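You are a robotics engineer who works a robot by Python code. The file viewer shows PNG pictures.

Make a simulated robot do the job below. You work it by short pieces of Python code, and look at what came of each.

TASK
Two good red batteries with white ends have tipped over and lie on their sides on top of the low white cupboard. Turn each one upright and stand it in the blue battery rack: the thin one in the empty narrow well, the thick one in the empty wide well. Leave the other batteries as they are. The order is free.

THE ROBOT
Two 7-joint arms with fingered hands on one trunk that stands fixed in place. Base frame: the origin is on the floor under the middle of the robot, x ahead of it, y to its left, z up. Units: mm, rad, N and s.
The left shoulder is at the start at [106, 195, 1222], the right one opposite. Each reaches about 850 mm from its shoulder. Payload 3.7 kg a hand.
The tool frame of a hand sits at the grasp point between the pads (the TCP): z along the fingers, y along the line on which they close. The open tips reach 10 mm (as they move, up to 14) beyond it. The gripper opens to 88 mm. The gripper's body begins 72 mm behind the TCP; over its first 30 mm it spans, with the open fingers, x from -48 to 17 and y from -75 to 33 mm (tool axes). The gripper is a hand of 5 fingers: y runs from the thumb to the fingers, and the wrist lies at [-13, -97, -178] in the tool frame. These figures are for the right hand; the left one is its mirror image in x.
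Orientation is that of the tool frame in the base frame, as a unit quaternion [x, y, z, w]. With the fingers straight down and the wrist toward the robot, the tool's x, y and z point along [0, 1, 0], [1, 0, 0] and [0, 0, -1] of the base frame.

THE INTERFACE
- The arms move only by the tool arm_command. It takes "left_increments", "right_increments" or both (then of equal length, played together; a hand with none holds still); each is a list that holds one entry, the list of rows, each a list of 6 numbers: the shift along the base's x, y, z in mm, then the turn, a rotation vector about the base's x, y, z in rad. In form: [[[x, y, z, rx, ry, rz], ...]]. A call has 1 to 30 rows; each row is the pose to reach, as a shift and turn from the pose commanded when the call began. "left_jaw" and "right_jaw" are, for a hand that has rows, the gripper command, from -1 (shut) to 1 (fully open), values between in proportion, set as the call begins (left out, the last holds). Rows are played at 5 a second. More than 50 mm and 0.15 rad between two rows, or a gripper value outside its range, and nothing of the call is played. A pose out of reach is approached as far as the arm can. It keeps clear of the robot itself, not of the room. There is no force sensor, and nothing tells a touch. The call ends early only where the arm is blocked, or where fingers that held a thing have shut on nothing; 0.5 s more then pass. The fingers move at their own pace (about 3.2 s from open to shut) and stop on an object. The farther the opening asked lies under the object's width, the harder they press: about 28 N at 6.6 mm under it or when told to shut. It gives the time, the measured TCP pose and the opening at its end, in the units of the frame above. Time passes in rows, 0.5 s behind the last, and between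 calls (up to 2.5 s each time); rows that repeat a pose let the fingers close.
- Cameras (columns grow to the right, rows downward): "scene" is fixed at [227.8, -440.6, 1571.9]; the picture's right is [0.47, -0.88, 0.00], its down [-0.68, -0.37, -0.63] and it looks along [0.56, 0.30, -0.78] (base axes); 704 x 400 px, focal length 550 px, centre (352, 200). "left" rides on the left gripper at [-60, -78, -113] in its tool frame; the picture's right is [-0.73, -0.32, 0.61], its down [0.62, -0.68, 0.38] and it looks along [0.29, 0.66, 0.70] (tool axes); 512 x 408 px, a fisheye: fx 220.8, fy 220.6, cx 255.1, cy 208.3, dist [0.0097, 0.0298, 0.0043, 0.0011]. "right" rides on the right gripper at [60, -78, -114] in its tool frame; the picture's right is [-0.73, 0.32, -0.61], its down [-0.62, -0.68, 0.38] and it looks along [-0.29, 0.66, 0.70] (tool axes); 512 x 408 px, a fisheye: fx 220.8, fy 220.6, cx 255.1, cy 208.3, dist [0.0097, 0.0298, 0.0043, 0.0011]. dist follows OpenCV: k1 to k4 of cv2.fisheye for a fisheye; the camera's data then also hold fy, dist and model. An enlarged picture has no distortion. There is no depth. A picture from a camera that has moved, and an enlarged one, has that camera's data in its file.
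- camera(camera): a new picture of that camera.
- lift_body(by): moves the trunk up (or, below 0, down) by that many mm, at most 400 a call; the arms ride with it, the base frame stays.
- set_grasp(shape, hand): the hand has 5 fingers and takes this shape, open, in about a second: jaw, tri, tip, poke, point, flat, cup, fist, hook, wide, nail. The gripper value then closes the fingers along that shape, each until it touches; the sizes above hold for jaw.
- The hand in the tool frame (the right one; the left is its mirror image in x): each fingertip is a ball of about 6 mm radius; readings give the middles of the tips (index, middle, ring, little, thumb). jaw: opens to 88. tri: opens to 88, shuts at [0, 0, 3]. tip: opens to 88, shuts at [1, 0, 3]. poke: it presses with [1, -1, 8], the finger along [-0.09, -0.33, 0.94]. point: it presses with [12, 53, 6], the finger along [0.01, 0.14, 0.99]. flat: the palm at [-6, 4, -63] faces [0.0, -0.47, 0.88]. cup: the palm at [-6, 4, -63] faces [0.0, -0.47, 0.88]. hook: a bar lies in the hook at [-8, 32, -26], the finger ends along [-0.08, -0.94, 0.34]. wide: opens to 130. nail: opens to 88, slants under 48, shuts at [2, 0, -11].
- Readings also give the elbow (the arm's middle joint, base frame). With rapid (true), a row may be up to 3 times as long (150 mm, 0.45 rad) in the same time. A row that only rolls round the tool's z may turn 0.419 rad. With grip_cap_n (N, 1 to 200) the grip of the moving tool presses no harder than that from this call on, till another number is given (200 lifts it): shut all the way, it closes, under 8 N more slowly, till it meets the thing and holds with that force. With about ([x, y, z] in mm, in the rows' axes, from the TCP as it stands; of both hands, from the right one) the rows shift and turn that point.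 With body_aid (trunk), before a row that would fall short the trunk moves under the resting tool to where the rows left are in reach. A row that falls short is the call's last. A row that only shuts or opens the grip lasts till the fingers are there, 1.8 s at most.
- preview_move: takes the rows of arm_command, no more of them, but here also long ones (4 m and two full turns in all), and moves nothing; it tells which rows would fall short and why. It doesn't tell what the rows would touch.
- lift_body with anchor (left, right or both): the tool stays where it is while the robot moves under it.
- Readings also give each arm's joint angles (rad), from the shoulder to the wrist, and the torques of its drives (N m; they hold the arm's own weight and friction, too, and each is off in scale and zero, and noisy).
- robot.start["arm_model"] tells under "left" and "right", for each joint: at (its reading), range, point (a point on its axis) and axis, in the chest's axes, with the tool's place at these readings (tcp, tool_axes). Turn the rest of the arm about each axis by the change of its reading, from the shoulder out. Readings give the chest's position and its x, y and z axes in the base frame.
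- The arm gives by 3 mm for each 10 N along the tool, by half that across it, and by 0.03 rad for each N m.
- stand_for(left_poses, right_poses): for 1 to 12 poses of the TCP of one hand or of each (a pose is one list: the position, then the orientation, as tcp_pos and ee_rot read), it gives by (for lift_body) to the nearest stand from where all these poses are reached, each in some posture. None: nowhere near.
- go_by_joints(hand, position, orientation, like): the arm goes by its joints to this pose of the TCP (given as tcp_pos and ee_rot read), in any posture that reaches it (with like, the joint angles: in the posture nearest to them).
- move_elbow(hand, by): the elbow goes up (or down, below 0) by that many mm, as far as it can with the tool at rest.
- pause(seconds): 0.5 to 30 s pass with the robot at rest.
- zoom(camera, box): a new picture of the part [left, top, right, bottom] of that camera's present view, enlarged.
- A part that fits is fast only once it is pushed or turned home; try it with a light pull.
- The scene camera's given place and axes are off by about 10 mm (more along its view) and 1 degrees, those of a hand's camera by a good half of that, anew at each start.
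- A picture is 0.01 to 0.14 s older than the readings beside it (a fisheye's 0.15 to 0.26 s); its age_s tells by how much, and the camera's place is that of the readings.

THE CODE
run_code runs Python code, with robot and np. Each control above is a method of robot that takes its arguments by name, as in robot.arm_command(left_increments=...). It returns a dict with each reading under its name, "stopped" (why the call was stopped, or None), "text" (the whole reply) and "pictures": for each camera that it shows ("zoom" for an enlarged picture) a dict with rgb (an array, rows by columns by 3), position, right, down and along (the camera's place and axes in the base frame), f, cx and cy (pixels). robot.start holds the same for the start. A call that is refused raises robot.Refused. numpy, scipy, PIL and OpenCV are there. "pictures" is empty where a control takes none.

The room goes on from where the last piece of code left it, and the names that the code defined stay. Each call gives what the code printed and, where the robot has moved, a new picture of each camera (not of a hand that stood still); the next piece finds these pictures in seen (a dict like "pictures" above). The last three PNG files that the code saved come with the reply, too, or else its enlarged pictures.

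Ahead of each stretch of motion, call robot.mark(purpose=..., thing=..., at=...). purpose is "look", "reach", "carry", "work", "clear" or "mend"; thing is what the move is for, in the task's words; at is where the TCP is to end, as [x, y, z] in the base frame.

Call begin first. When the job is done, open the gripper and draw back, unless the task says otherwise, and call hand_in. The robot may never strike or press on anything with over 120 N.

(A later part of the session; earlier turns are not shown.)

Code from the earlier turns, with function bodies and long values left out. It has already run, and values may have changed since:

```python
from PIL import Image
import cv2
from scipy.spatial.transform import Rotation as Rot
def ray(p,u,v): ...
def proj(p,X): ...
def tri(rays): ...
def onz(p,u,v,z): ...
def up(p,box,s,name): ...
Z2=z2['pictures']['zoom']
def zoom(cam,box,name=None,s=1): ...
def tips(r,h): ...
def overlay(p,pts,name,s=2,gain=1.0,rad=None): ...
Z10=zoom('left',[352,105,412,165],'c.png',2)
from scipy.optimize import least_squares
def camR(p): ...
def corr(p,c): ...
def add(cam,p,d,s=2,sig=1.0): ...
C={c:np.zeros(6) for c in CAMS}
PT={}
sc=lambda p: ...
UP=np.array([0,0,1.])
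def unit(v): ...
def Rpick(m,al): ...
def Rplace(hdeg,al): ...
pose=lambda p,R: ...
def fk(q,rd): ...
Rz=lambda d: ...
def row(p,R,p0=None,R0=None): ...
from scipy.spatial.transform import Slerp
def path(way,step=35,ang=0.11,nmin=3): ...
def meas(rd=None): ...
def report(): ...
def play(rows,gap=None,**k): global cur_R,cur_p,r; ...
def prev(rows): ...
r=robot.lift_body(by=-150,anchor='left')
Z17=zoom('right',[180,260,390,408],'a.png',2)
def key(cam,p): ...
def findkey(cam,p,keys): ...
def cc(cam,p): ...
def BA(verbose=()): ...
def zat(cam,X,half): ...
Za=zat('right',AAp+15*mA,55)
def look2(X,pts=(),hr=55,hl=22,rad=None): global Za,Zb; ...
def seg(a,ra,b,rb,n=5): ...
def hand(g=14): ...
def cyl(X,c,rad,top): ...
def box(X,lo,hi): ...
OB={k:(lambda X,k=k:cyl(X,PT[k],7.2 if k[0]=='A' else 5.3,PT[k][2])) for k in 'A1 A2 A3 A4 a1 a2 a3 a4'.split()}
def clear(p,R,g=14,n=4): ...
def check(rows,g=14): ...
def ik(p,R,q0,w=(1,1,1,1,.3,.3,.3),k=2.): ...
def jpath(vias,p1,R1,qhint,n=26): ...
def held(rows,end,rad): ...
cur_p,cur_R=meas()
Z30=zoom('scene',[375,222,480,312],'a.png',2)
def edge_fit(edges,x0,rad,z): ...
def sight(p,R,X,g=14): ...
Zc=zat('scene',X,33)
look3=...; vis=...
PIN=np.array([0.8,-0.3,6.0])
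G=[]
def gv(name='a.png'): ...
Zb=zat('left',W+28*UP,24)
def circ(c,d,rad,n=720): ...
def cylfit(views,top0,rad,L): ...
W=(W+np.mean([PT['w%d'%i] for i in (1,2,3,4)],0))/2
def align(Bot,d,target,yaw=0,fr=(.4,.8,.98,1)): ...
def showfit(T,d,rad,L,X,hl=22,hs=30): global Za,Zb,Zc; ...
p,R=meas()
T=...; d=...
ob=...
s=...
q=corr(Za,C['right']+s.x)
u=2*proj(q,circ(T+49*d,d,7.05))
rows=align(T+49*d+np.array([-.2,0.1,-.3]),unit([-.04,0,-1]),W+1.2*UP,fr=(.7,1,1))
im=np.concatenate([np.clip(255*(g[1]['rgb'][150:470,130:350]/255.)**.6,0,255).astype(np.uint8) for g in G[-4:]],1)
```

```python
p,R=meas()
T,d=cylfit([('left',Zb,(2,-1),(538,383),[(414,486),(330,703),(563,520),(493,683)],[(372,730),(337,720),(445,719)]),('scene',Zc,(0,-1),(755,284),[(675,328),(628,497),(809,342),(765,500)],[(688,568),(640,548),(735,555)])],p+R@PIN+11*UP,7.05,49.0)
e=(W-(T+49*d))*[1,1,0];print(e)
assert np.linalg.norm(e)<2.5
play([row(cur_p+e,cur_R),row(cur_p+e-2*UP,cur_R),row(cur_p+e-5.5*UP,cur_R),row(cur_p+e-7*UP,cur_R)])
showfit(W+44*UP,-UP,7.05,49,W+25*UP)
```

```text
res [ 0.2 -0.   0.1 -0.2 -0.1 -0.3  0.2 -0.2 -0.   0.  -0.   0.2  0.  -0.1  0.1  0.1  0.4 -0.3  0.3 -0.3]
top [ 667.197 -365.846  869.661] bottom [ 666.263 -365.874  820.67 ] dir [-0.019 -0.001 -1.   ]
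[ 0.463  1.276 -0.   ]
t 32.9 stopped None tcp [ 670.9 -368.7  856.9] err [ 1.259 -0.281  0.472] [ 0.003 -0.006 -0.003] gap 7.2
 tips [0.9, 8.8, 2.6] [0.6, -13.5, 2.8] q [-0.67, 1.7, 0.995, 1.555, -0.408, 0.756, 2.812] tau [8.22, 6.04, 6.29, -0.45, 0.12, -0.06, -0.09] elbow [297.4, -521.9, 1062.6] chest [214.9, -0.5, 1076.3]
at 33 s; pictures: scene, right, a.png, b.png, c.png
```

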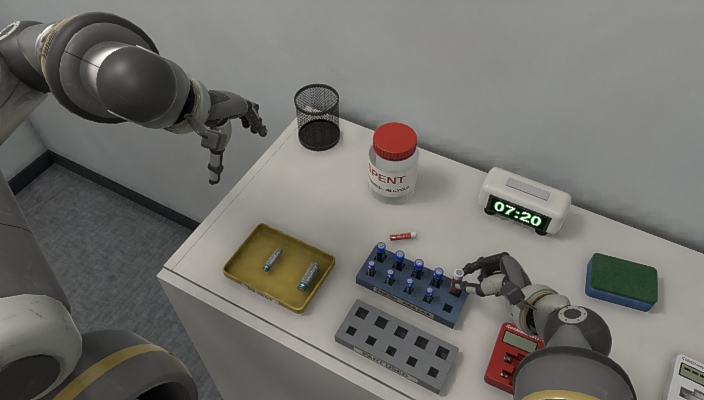

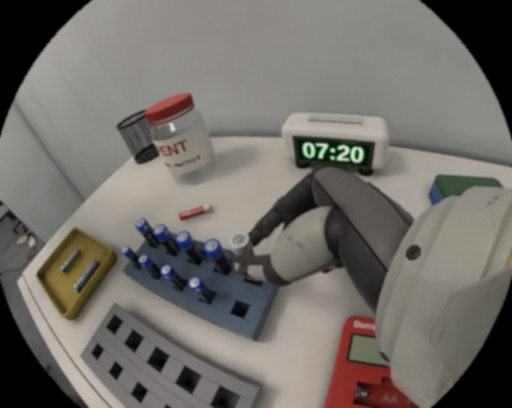

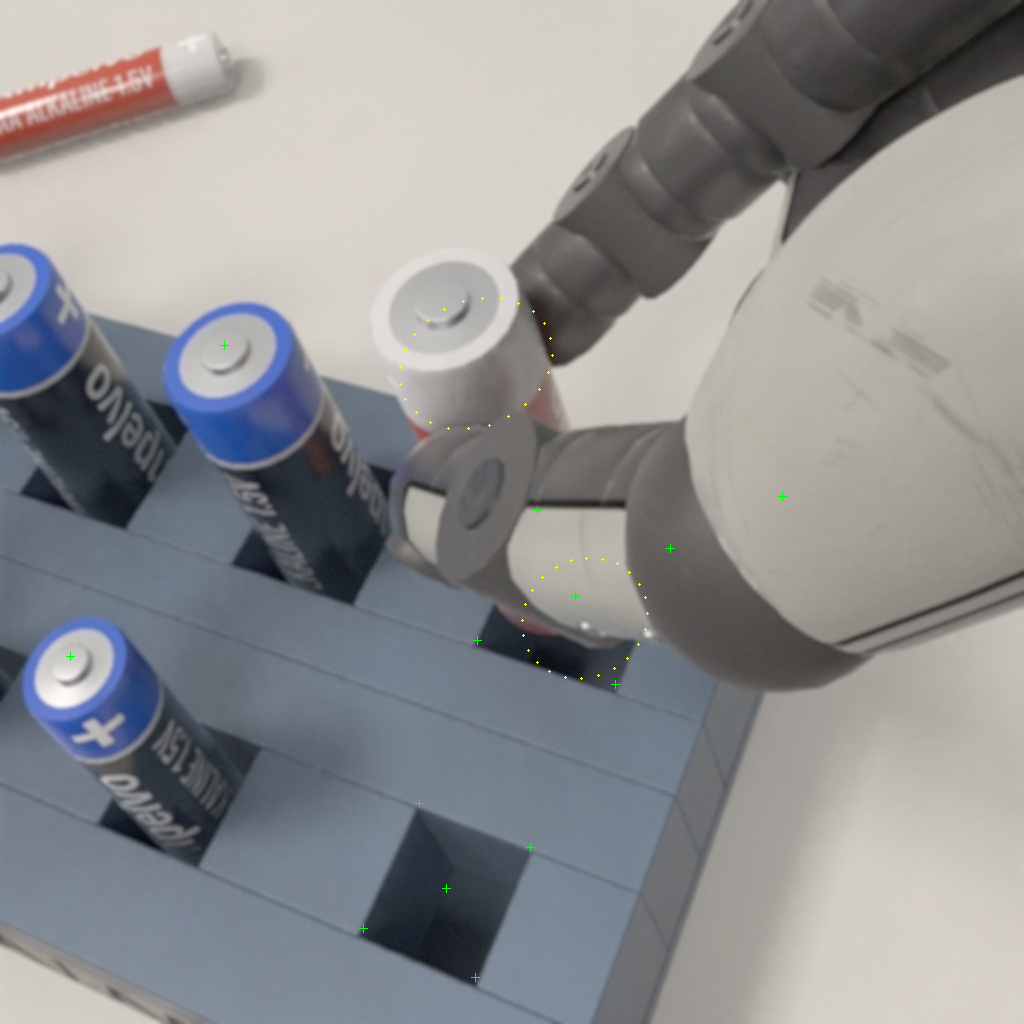

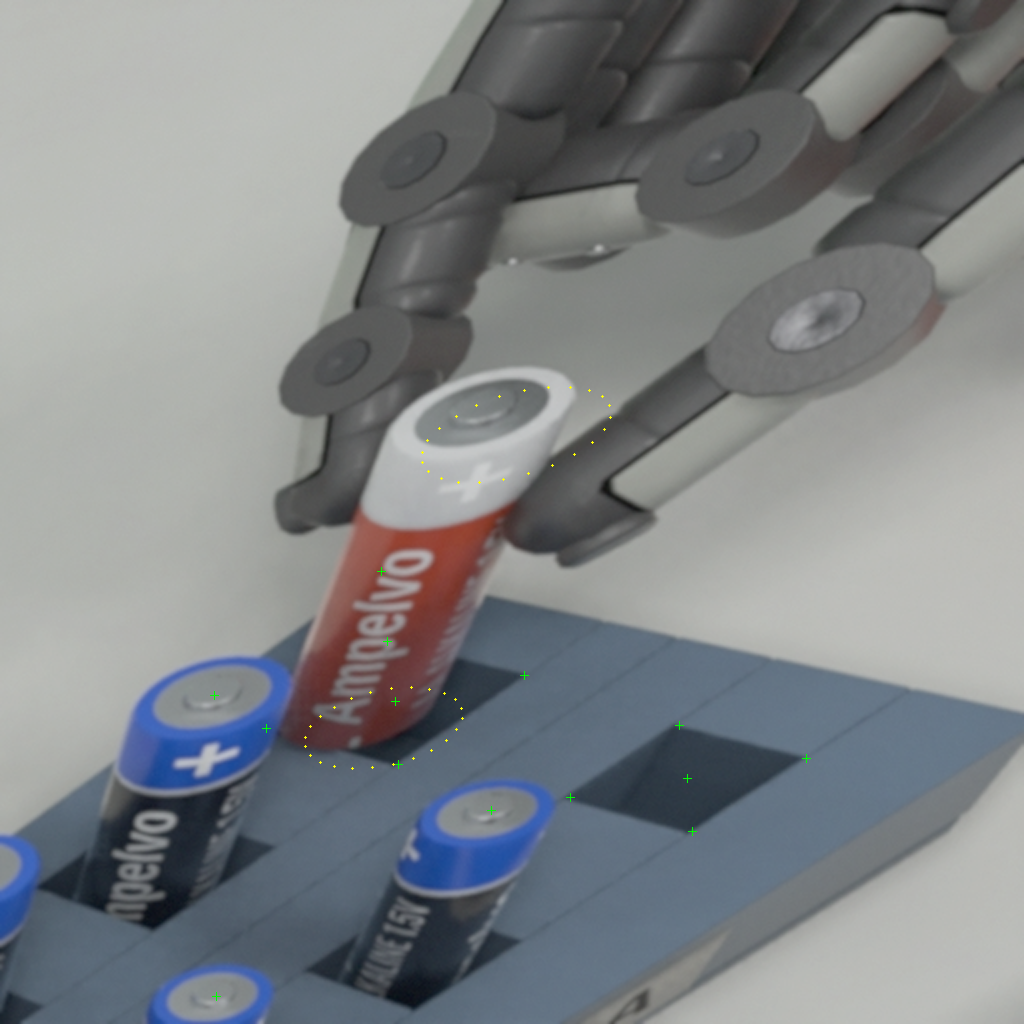

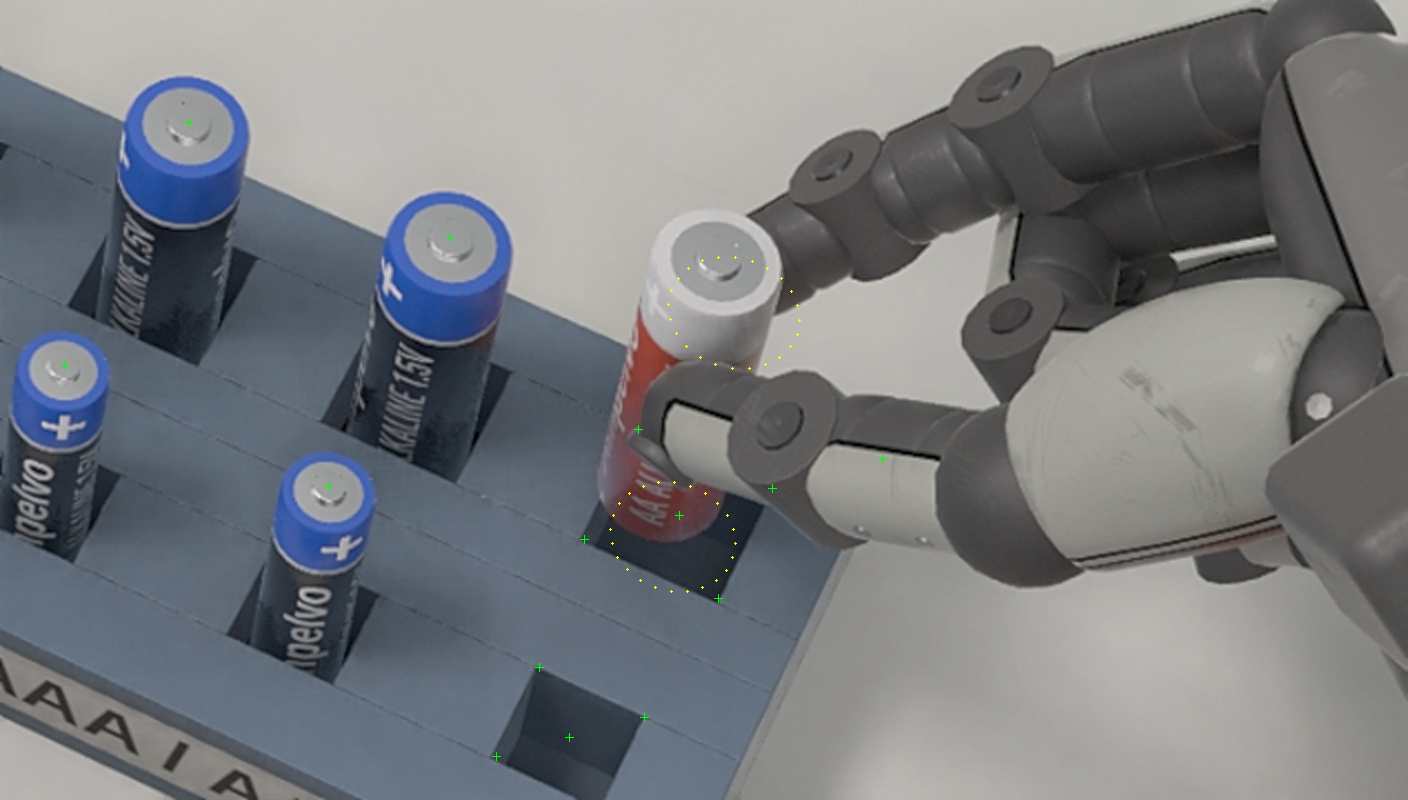

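```python
T0,d0=T,d;print('before, in tool',R.T@(T-p),R.T@d)
p,R=meas()
T,d=cylfit([('left',Zb,(2,-1),(483,413),[(356,513),(283,722),(503,548),(437,695)],[(325,747),(292,741),(390,735)]),('scene',Zc,(0,-1),(717,261),[(641,310),(598,472),(763,362),(724,495)],[(660,541),(610,518),(705,527)]),('right',Za,(0,-5),(445,306),[],[])],p+R@PIN+11*UP,7.05,49.0)
print('in tool',R.T@(T-p),R.T@d)
t_,d_=R.T@(T-p),R.T@d;s_=(PIN-t_)@d_;print('pinch at',s_,'axis offset from pinch',R@(t_+s_*d_-PIN))
```

```text
before, in tool [ 8.385 -1.174 -1.364] [-0.782  0.025  0.622]
res [ 0.1  0.   0.   0.2 -0.6 -0.4 -0.1 -0.6 -0.3 -0.5  0.5  0.4  0.4 -0.   0.3 -0.  -0.3 -0.1  0.5 -0.4 -0.8  0.1 -0.4]
top [ 668.616 -361.52   868.897] bottom [ 668.745 -361.68   819.898] dir [ 0.003 -0.003 -1.   ]
in tool [13.905 -2.167 -1.63 ] [-0.785  0.045  0.617]
pinch at 15.088213641888176 axis offset from pinch [-1.363  1.987 -0.01 ]
at 33 s; pictures: none, as the robot has not moved
```

```python
robot.mark(purpose='mend',thing='thick red battery',at=[668,-371,841])
e=np.array([-1.6,-2.6,0])
play([row(cur_p+2*UP,cur_R),row(cur_p+e+2.3*UP,cur_R),row(cur_p+e+2.3*UP,cur_R),row(cur_p+e+2.3*UP,cur_R)])
gv('d.png');showfit(W+50.5*UP,-UP,7.05,49.4,W+25*UP)
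def strip():
    im=np.concatenate([np.clip(255*(g[1]['rgb'][150:470,110:350]/255.)**.6,0,255).astype(np.uint8) for g in G[-3:]],1)
    Image.fromarray(cv2.resize(im,None,fx=2,fy=2,interpolation=cv2.INTER_CUBIC)).save('d.png')
strip()
```

```text
t 33.7 stopped None tcp [ 668.3 -369.9  858.1] err [ 0.259  1.119 -0.628] [ 0.001 -0.004 -0.004] gap 9.3
 tips [0.9, 8.8, 2.6] [-0.6, -13.0, 2.3] q [-0.661, 1.688, 0.993, 1.564, -0.421, 0.763, 2.82] tau [9.57, 6.17, 7.95, -0.28, 0.29, -0.09, 0.0] elbow [294.9, -522.7, 1061.1] chest [215.2, -0.5, 1076.2]
at 34 s; pictures: scene, b.png, c.png, d.png
```

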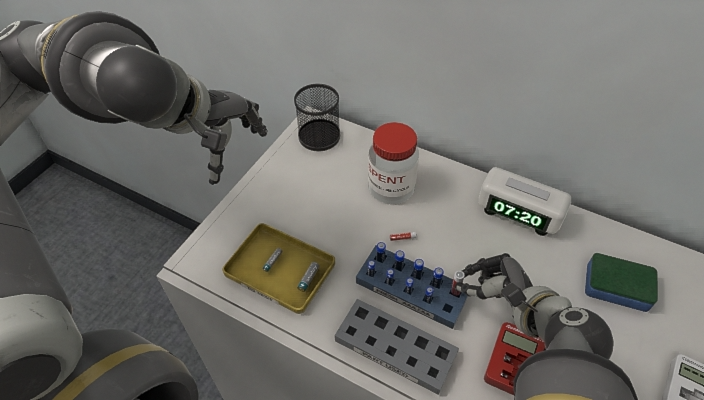

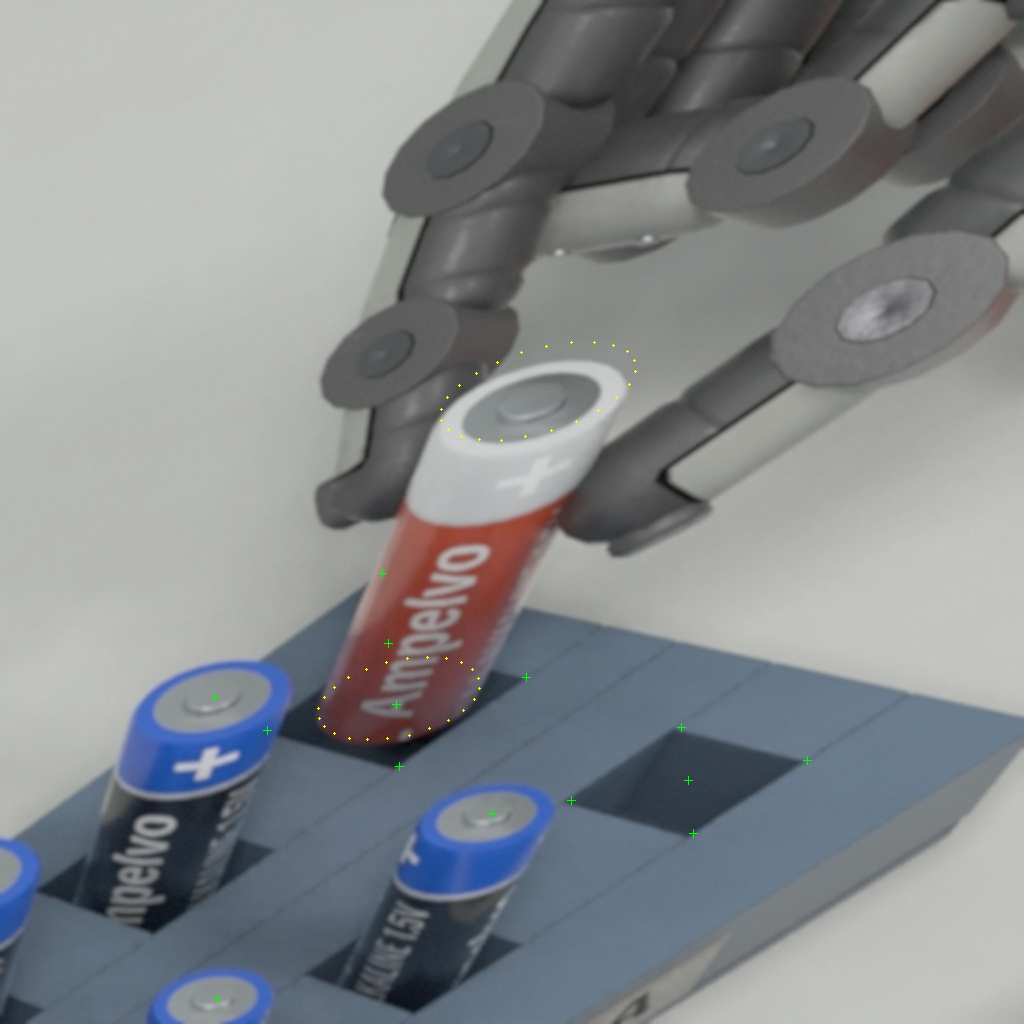

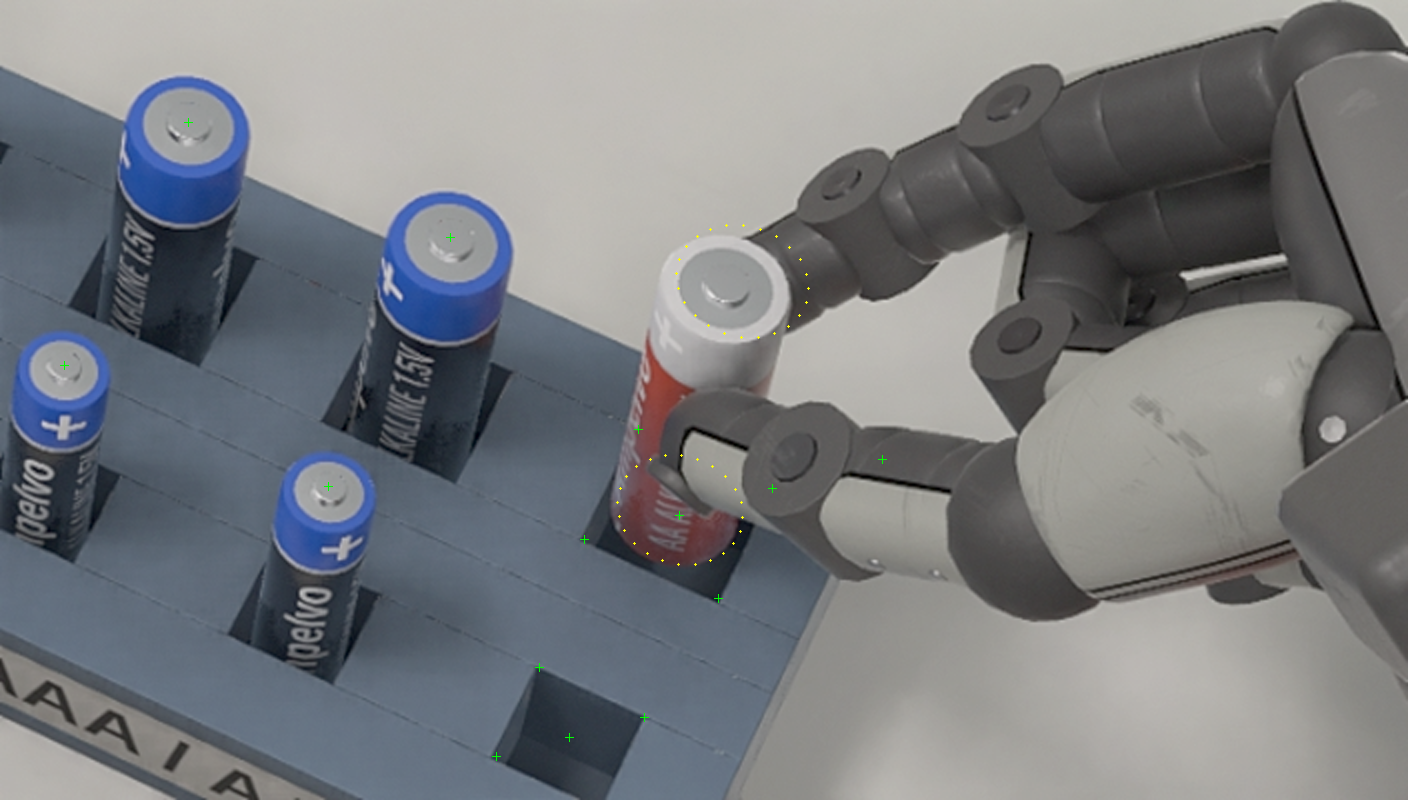

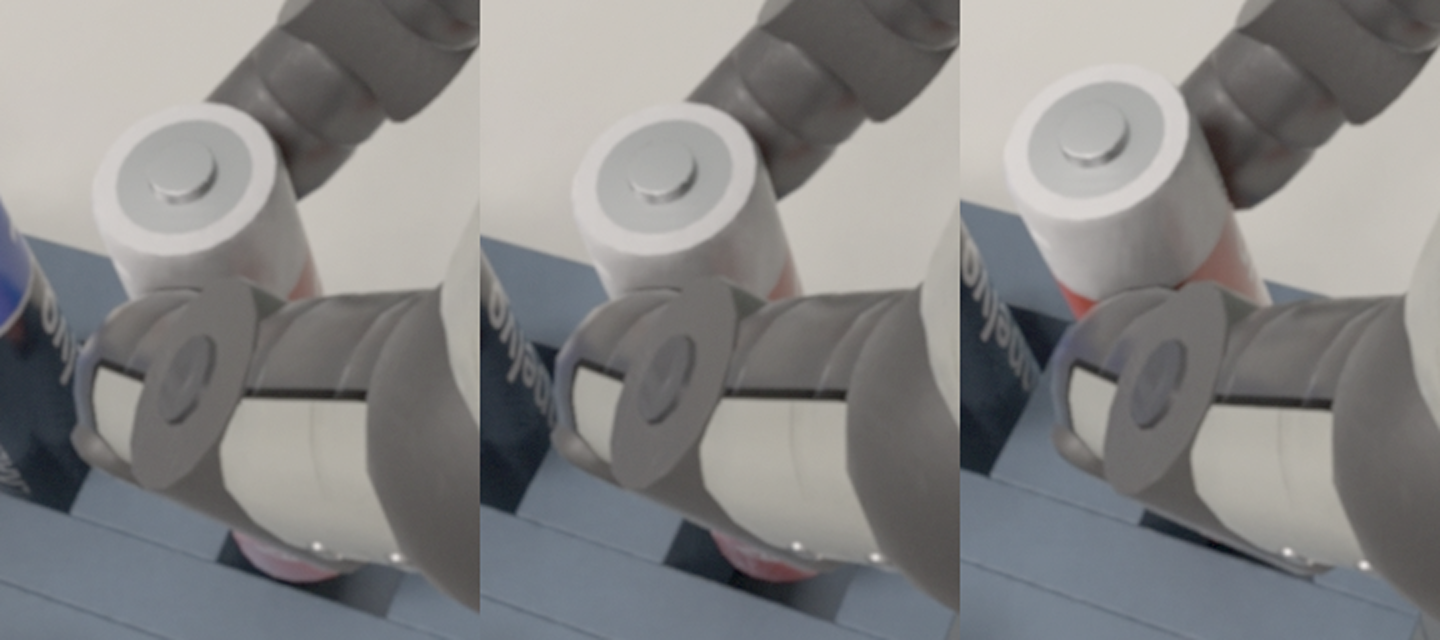

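```python
p,R=meas()
T,d=cylfit([('left',Zb,(4,-2),(532,407),[(405,503),(318,712),(553,540),(484,688)],[(365,744),(326,733),(440,732)]),('scene',Zc,(0,-1),(725,288),[(648,335),(612,497),(771,382)],[(675,565),(625,543),(722,549)])],p+R@PIN+11*UP,7.05,49.4)
robot.mark(purpose='carry',thing='thick red battery',at=[668,-371,841])
e=np.array([0.2,-0.8,0])
play([row(cur_p+.7*e-1.2*UP,cur_R),row(cur_p+e-3*UP,cur_R),row(cur_p+e-4*UP,cur_R)])
gv('d.png');showfit(W+46.5*UP,-UP,7.05,49.4,W+25*UP);strip()
```

```text
res [ 0.3  0.   0.1  0.  -0.1 -0.3  0.2 -0.3 -0.2  0.4 -0.2  0.2 -0.1 -0.2  0.1  0.  -0.4 -0.  -0.3]
top [ 665.218 -363.083  869.645] bottom [ 666.069 -364.123  820.263] dir [ 0.017 -0.021 -1.   ]
t 34.8 stopped None tcp [ 667.7 -370.5  854.5] err [-0.541  1.319 -0.228] [ 0.001 -0.004 -0.004] gap 9.3
 tips [0.9, 8.8, 2.6] [-0.6, -13.0, 2.3] q [-0.67, 1.695, 0.99, 1.555, -0.405, 0.761, 2.801] tau [9.17, 6.02, 7.57, -0.35, 0.34, -0.05, -0.02] elbow [298.0, -524.6, 1064.4] chest [215.2, -0.5, 1076.3]
at 35 s; pictures: scene, right, b.png, c.png, d.png
```

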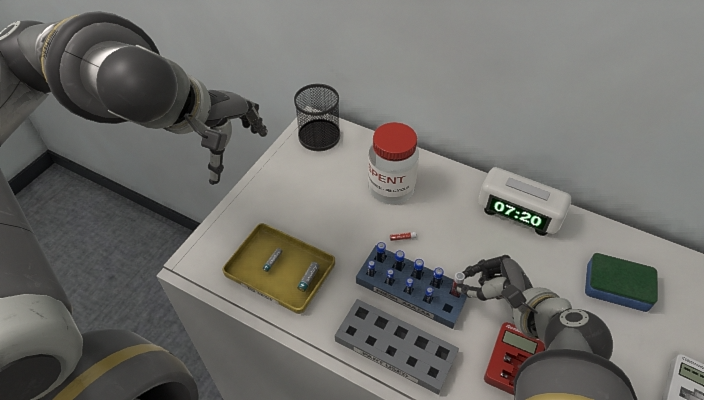

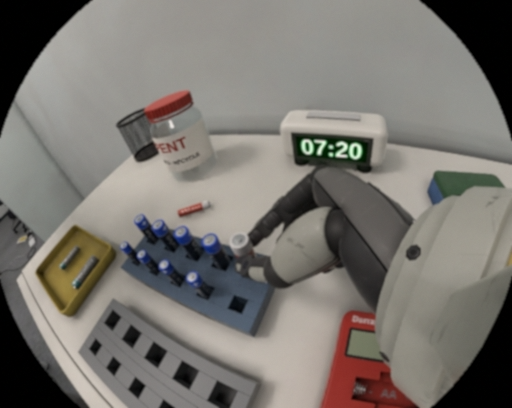

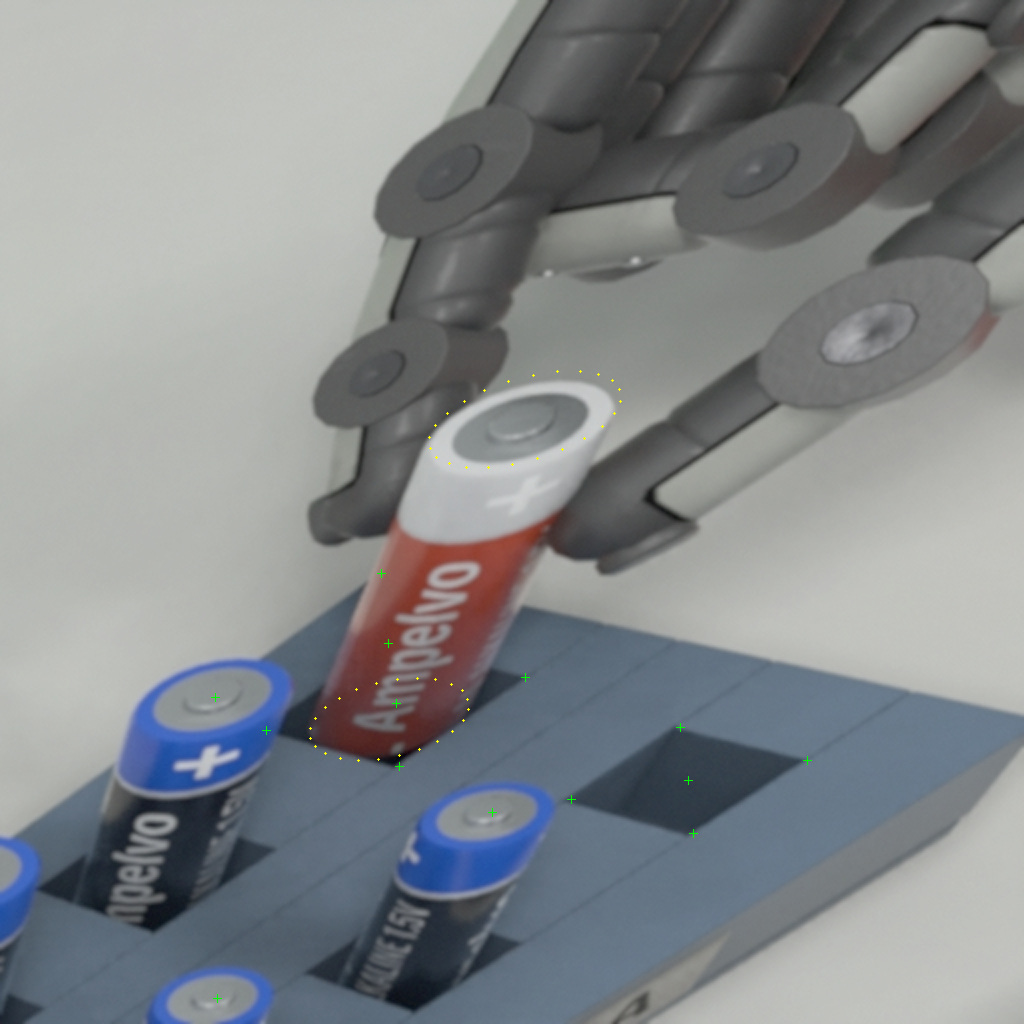

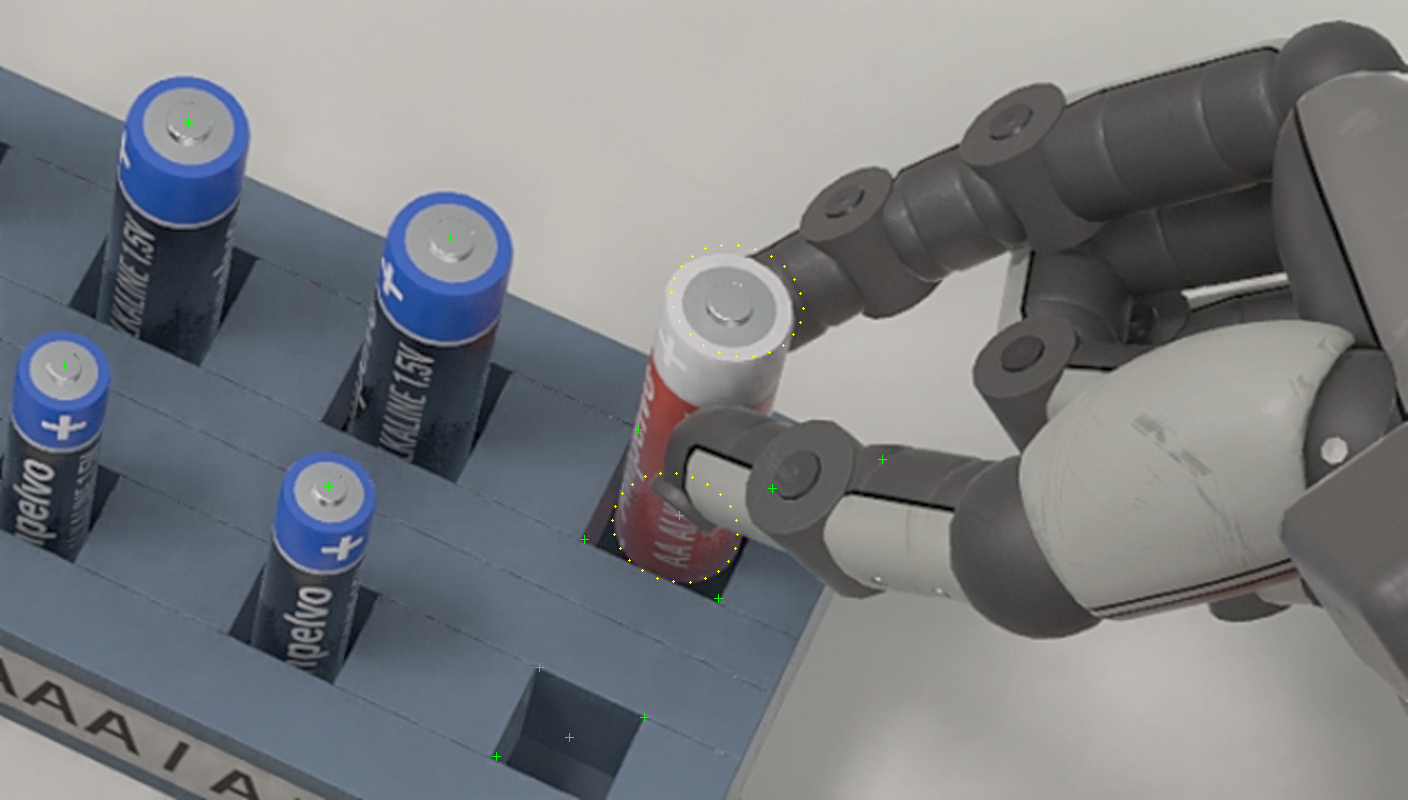

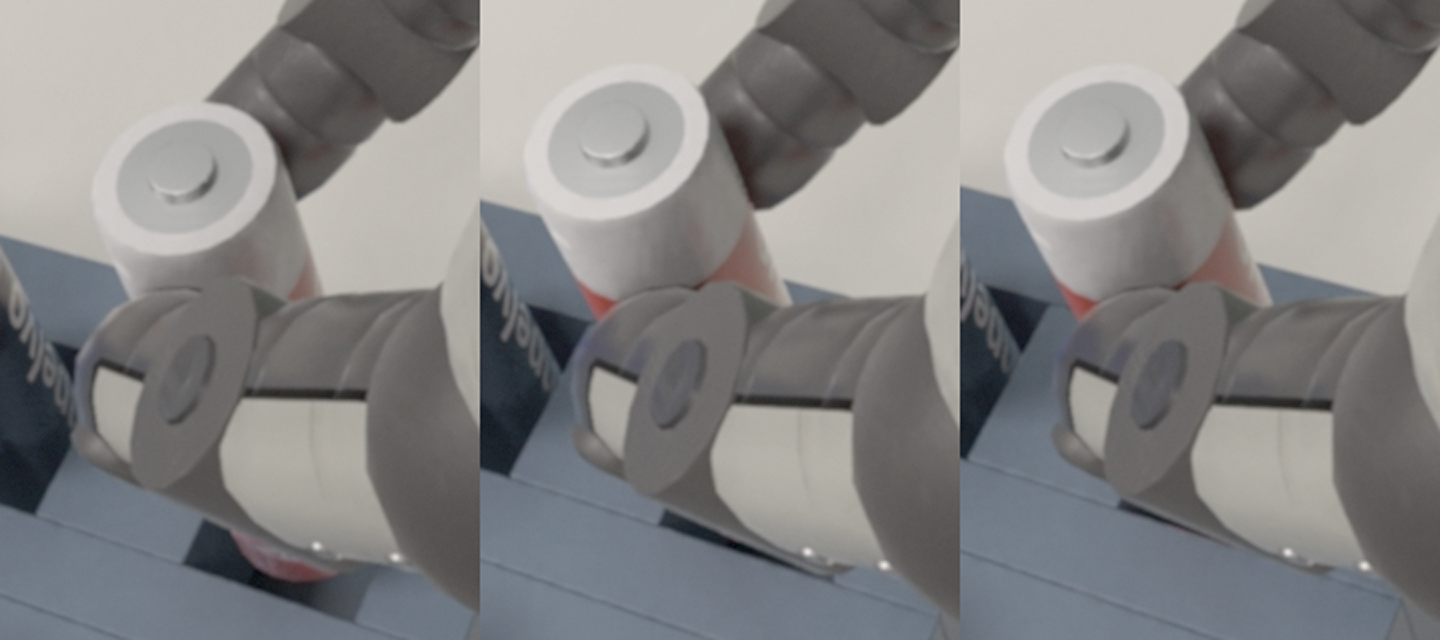

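```python
play(path([(cur_p+np.array([.4,0,-13.6]),cur_R)],step=6))
showfit(W+33*UP,-UP,7.05,49.4,W+20*UP)
p,R=meas();print(p)
robot.mark(purpose='clear',thing='thick red battery',at=(cur_p+np.array([0,-20,40])).tolist())
play([[0]*6],gap=21)
showfit(W+33*UP,-UP,7.05,49.4,W+20*UP)
```

```text
t 36.0 stopped None tcp [ 669.7 -370.5  839.8] err [ 1.059  1.319 -1.328] [ 0.001 -0.004 -0.004] gap 8.4
 tips [1.0, 8.6, 4.6] [1.0, -12.5, 1.9] q [-0.702, 1.71, 0.977, 1.538, -0.356, 0.745, 2.744] tau [9.46, 5.13, 7.41, -0.43, 0.27, -0.11, -0.01] elbow [305.4, -523.5, 1061.7] chest [215.2, -0.5, 1076.3]
[ 669.7 -370.5  839.8]
t 37.6 stopped None tcp [ 669.7 -370.4  840. ] err [ 1.059  1.419 -1.128] [ 0.001 -0.004 -0.004] gap 19.7
 tips [0.2, 16.6, 4.5] [-0.2, -17.7, 3.9] q [-0.702, 1.71, 0.977, 1.538, -0.356, 0.745, 2.744] tau [9.52, 4.65, 7.54, -0.15, 0.25, -0.08, 0.01] elbow [305.4, -523.5, 1061.7] chest [215.1, -0.5, 1076.3]
at 38 s; pictures: scene, right, a.png, b.png, c.png
```

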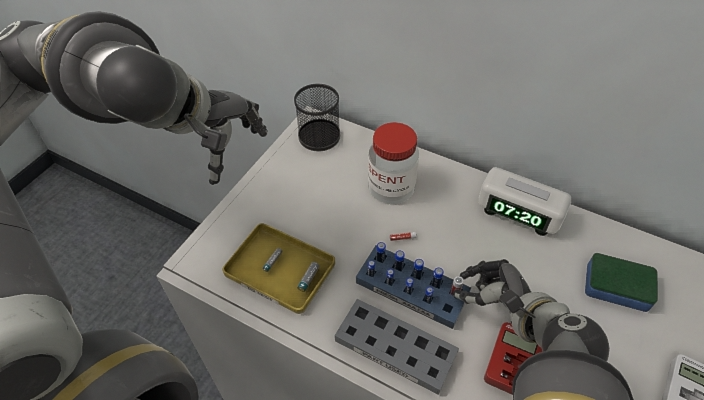

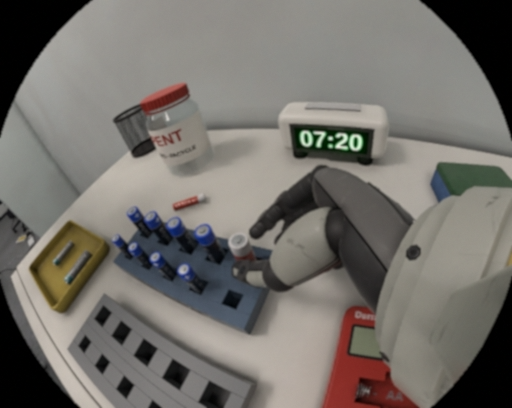

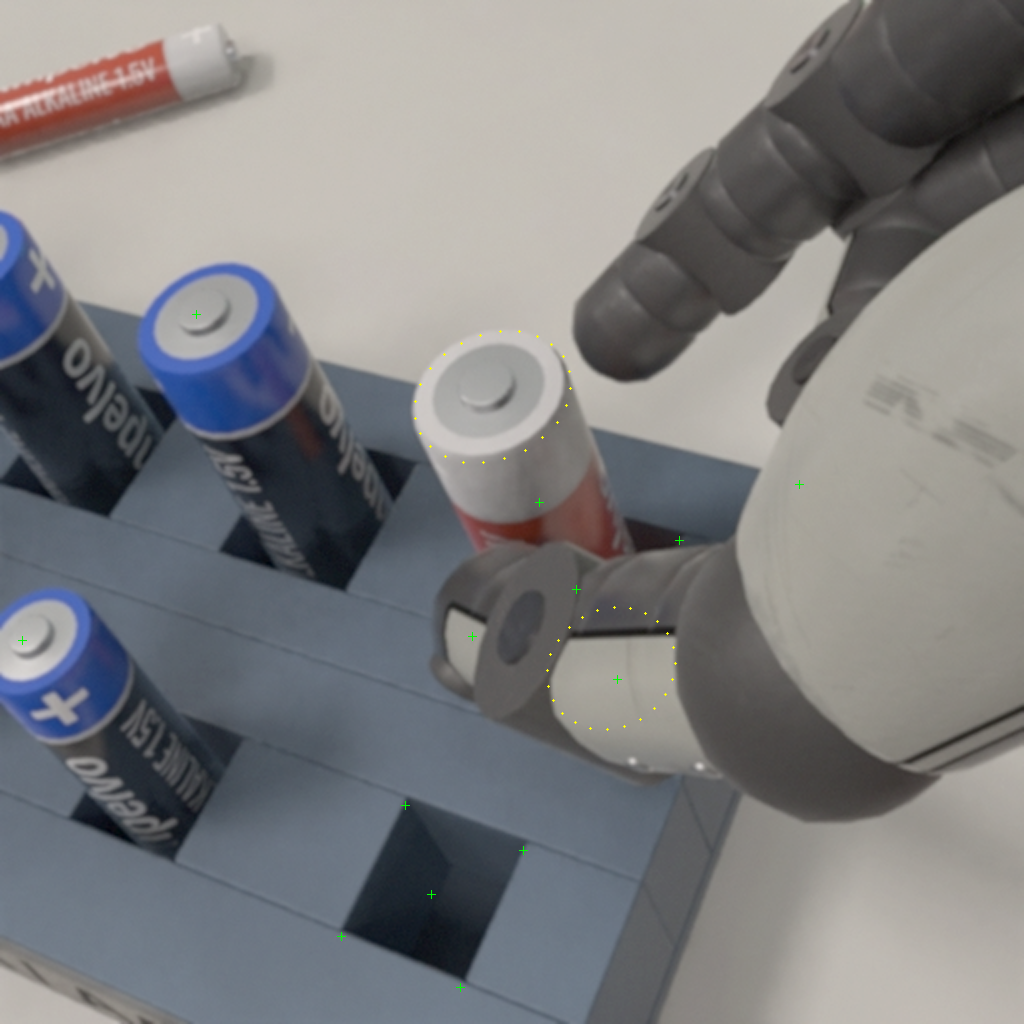

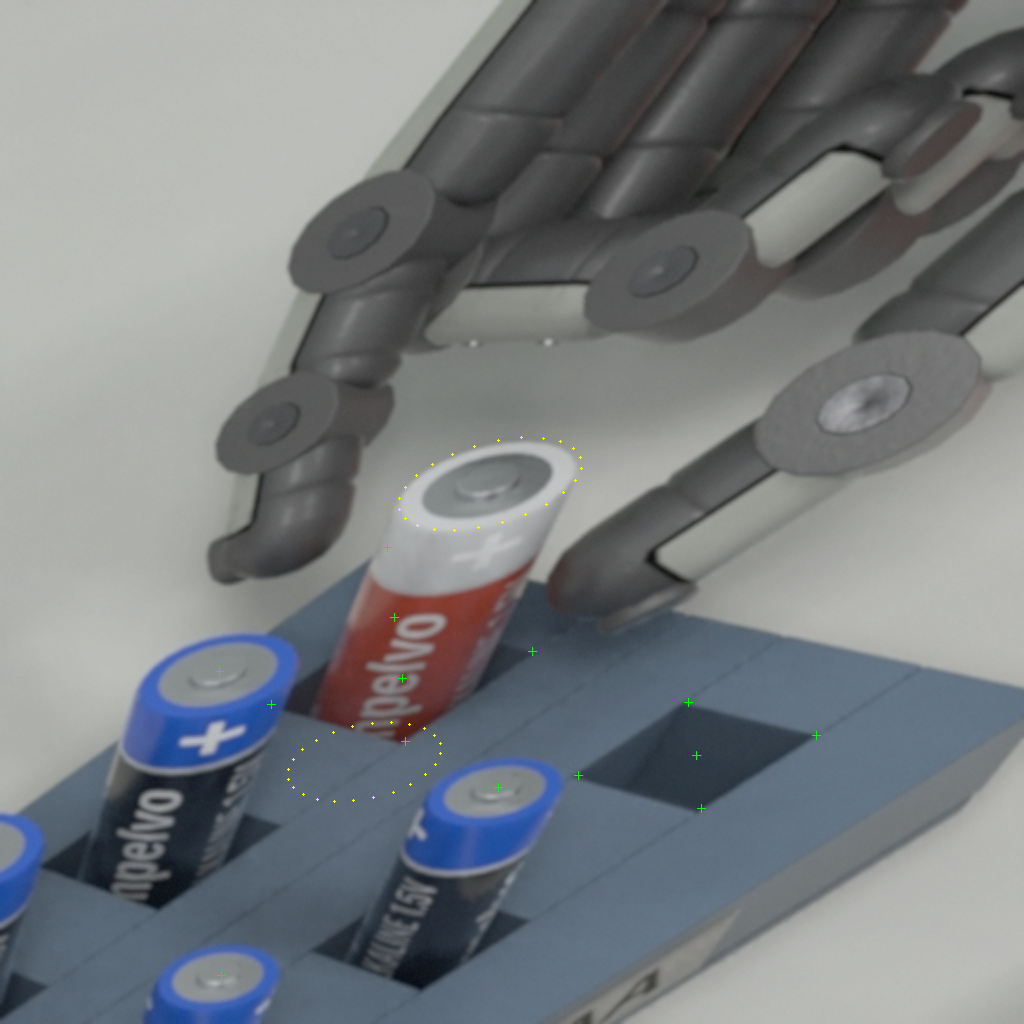

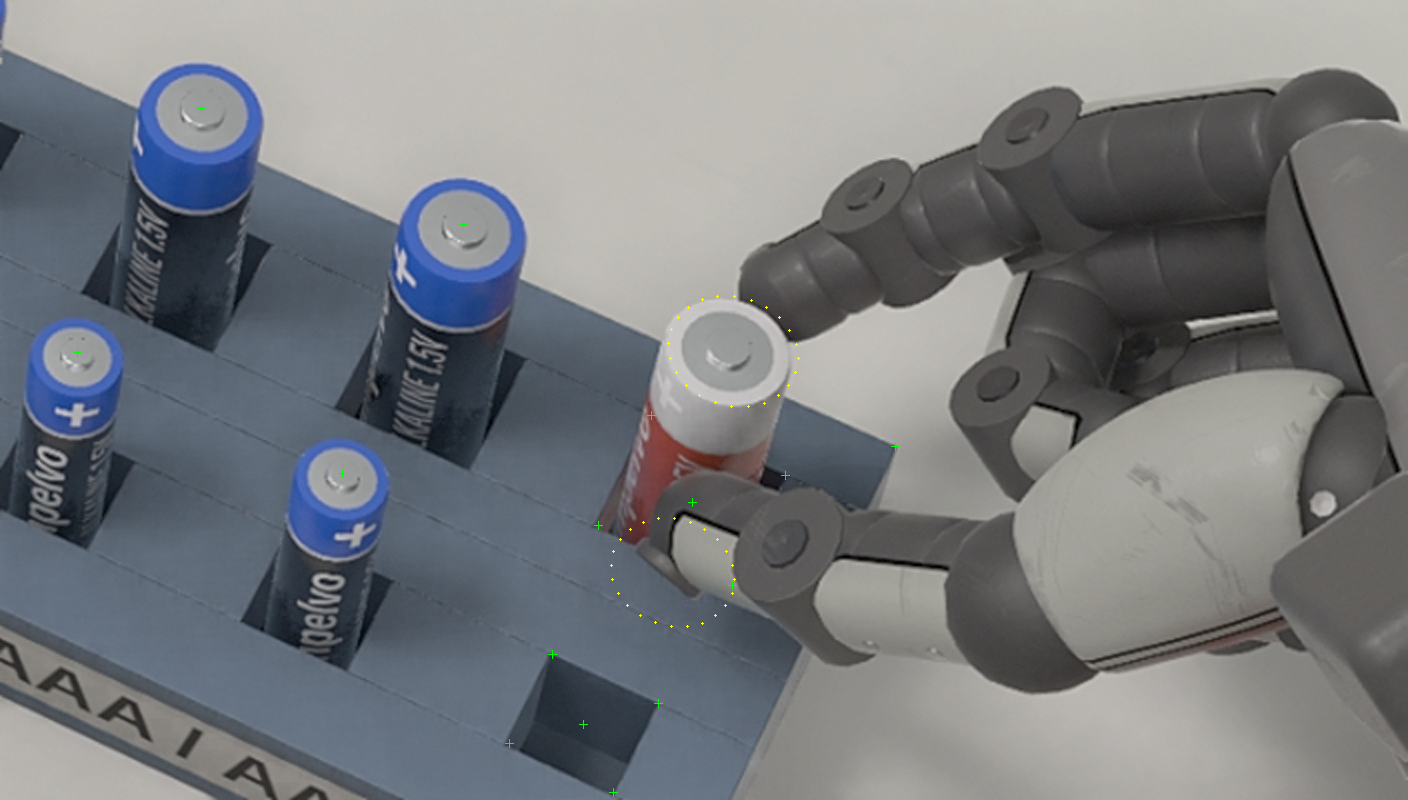

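```python
PT['A5']=W+34.2*UP;OB['A5']=lambda X:cyl(X,PT['A5'],7.2,853.2)
ZT=799.5;zb=ZT+5.15
a=[onz(cc('scene',Z30),375/2,140/2,zb),onz(cc('scene',Z2),121,318,zb),PT['AAAm']]
b=[onz(cc('scene',Z30),600/2,114/2,zb),onz(cc('scene',Z2),291,300,zb),onz(cc('left',Z10),583/2,621/2,zb),onz(cc('right',Z17),202/2,430/2,zb)]
print(np.array(a),np.array(b))
Bm=np.mean(a,0);Bp=np.mean(b,0);Bm[2]=zb;mB=unit(Bm-Bp);print(Bp,mB,np.linalg.norm(Bm-Bp))
AL=36;RB=Rpick(mB,AL);GB=Bp+9.5*mB-RB@PIN;print(GB,clear(GB,RB,21))
rows=path([(cur_p+np.array([1,-8,30]),cur_R),(np.array([705,-335,880.]),Slerp([0,1],Rot.from_matrix([cur_R,RB]))(.5).as_matrix()),(GB+40*UP-10*mB,RB),(GB+12*UP,RB)],step=24)
prev(rows+[row(GB,RB)]);check(rows,21)
print(ik(GB,RB,np.array(r['right_joint angles'])))
```

```text
[[ 717.971 -229.484  804.65 ]
 [ 717.967 -229.222  804.65 ]
 [ 717.901 -229.254  804.794]] [[ 743.32  -263.919  804.65 ]
 [ 743.049 -264.125  804.65 ]
 [ 743.741 -263.94   804.65 ]
 [ 743.678 -263.079  804.65 ]]
[ 743.447 -263.766  804.65 ] [-0.595  0.804  0.   ] 42.857508560394194
[ 740.519 -259.307  809.034] [(29.3, 'thumb', 'rack'), (36.0, 'idx', 'jar'), (38.4, 'palm', 'clock'), (40.9, 'curl', 'jar')]
12 every row is in reach
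right fingertips at the last pose, as now bent (base frame): [[753.0, -246.0, 806.0], [756.0, -284.0, 837.0], [763.0, -297.0, 834.0], [769.0, -307.0, 833.0], [725.0, -268.0, 806.0]]
[ 669. -375.  849.] [(1.6, 'thumb', 'A5'), (4.3, 'idx', 'A5')]
[ 669. -379.  867.] [(8.4, 'thumb', 'A5'), (9.9, 'idx', 'A5')]
[ 674. -375.  875.] [(11.9, 'thumb', 'A5'), (17.1, 'idx', 'A5')]
[ 688. -358.  878.] [(14.2, 'thumb', 'A5'), (20.6, 'thumb', 'A4')]
[ 703. -338.  880.] [(18.6, 'thumb', 'A4'), (25.6, 'thumb', 'A5')]
[ 717. -318.  878.] [(26.7, 'thumb', 'A4'), (29.8, 'thumb', 'A3')]
[ 732. -296.  870.] [(35.3, 'thumb', 'A3'), (40.1, 'thumb', 'A4')]
[ 743. -277.  859.] [(44.7, 'thumb', 'A3'), (46.0, 'curl', 'clock')]
[ 746. -265.  845.] [(38.1, 'idx', 'jar'), (38.8, 'palm', 'clock')]
[ 743. -260.  828.] [(33.8, 'thumb', 'rack'), (35.7, 'idx', 'jar')]
[ 741. -259.  821.] [(30.7, 'thumb', 'rack'), (36.0, 'idx', 'jar')]
(array([-0.819,  2.208,  1.023,  1.237, -0.355,  0.917,  2.411]), np.float64(0.021454226511240414))
at 38 s; pictures: scene
```

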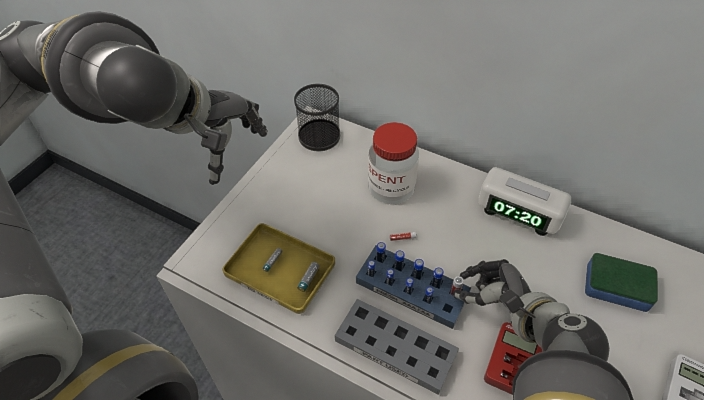

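```python
rows=path([(cur_p+np.array([0,-9,30]),cur_R),(np.array([705,-335,881.]),Slerp([0,1],Rot.from_matrix([cur_R,RB]))(.5).as_matrix()),(GB+40*UP-10*mB,RB),(GB+12*UP-mB,RB),(GB+3*UP,RB,1.3)],step=24)
robot.mark(purpose='reach',thing='thin red battery',at=GB.tolist())
play(rows)
look3(Bp+12*mB,list(vis())+[Bp,Bp+9.5*mB,Bm],hr=50,hl=20,hs=25)
```

```text
t 40.4 stopped None tcp [ 741.4 -259.5  811.9] err [ 0.881 -0.193 -0.134] [ 0.  0. -0.] gap 19.7
 tips [0.2, 16.6, 4.5] [-0.2, -17.7, 3.9] q [-0.857, 2.196, 1.094, 1.234, -0.414, 0.93, 2.449] tau [17.38, 0.58, 6.74, -0.62, 0.32, -0.11, 0.01] elbow [449.1, -449.4, 1060.0] chest [214.7, -0.5, 1077.0]
at 40 s; pictures: scene, right, a.png, b.png, c.png
```

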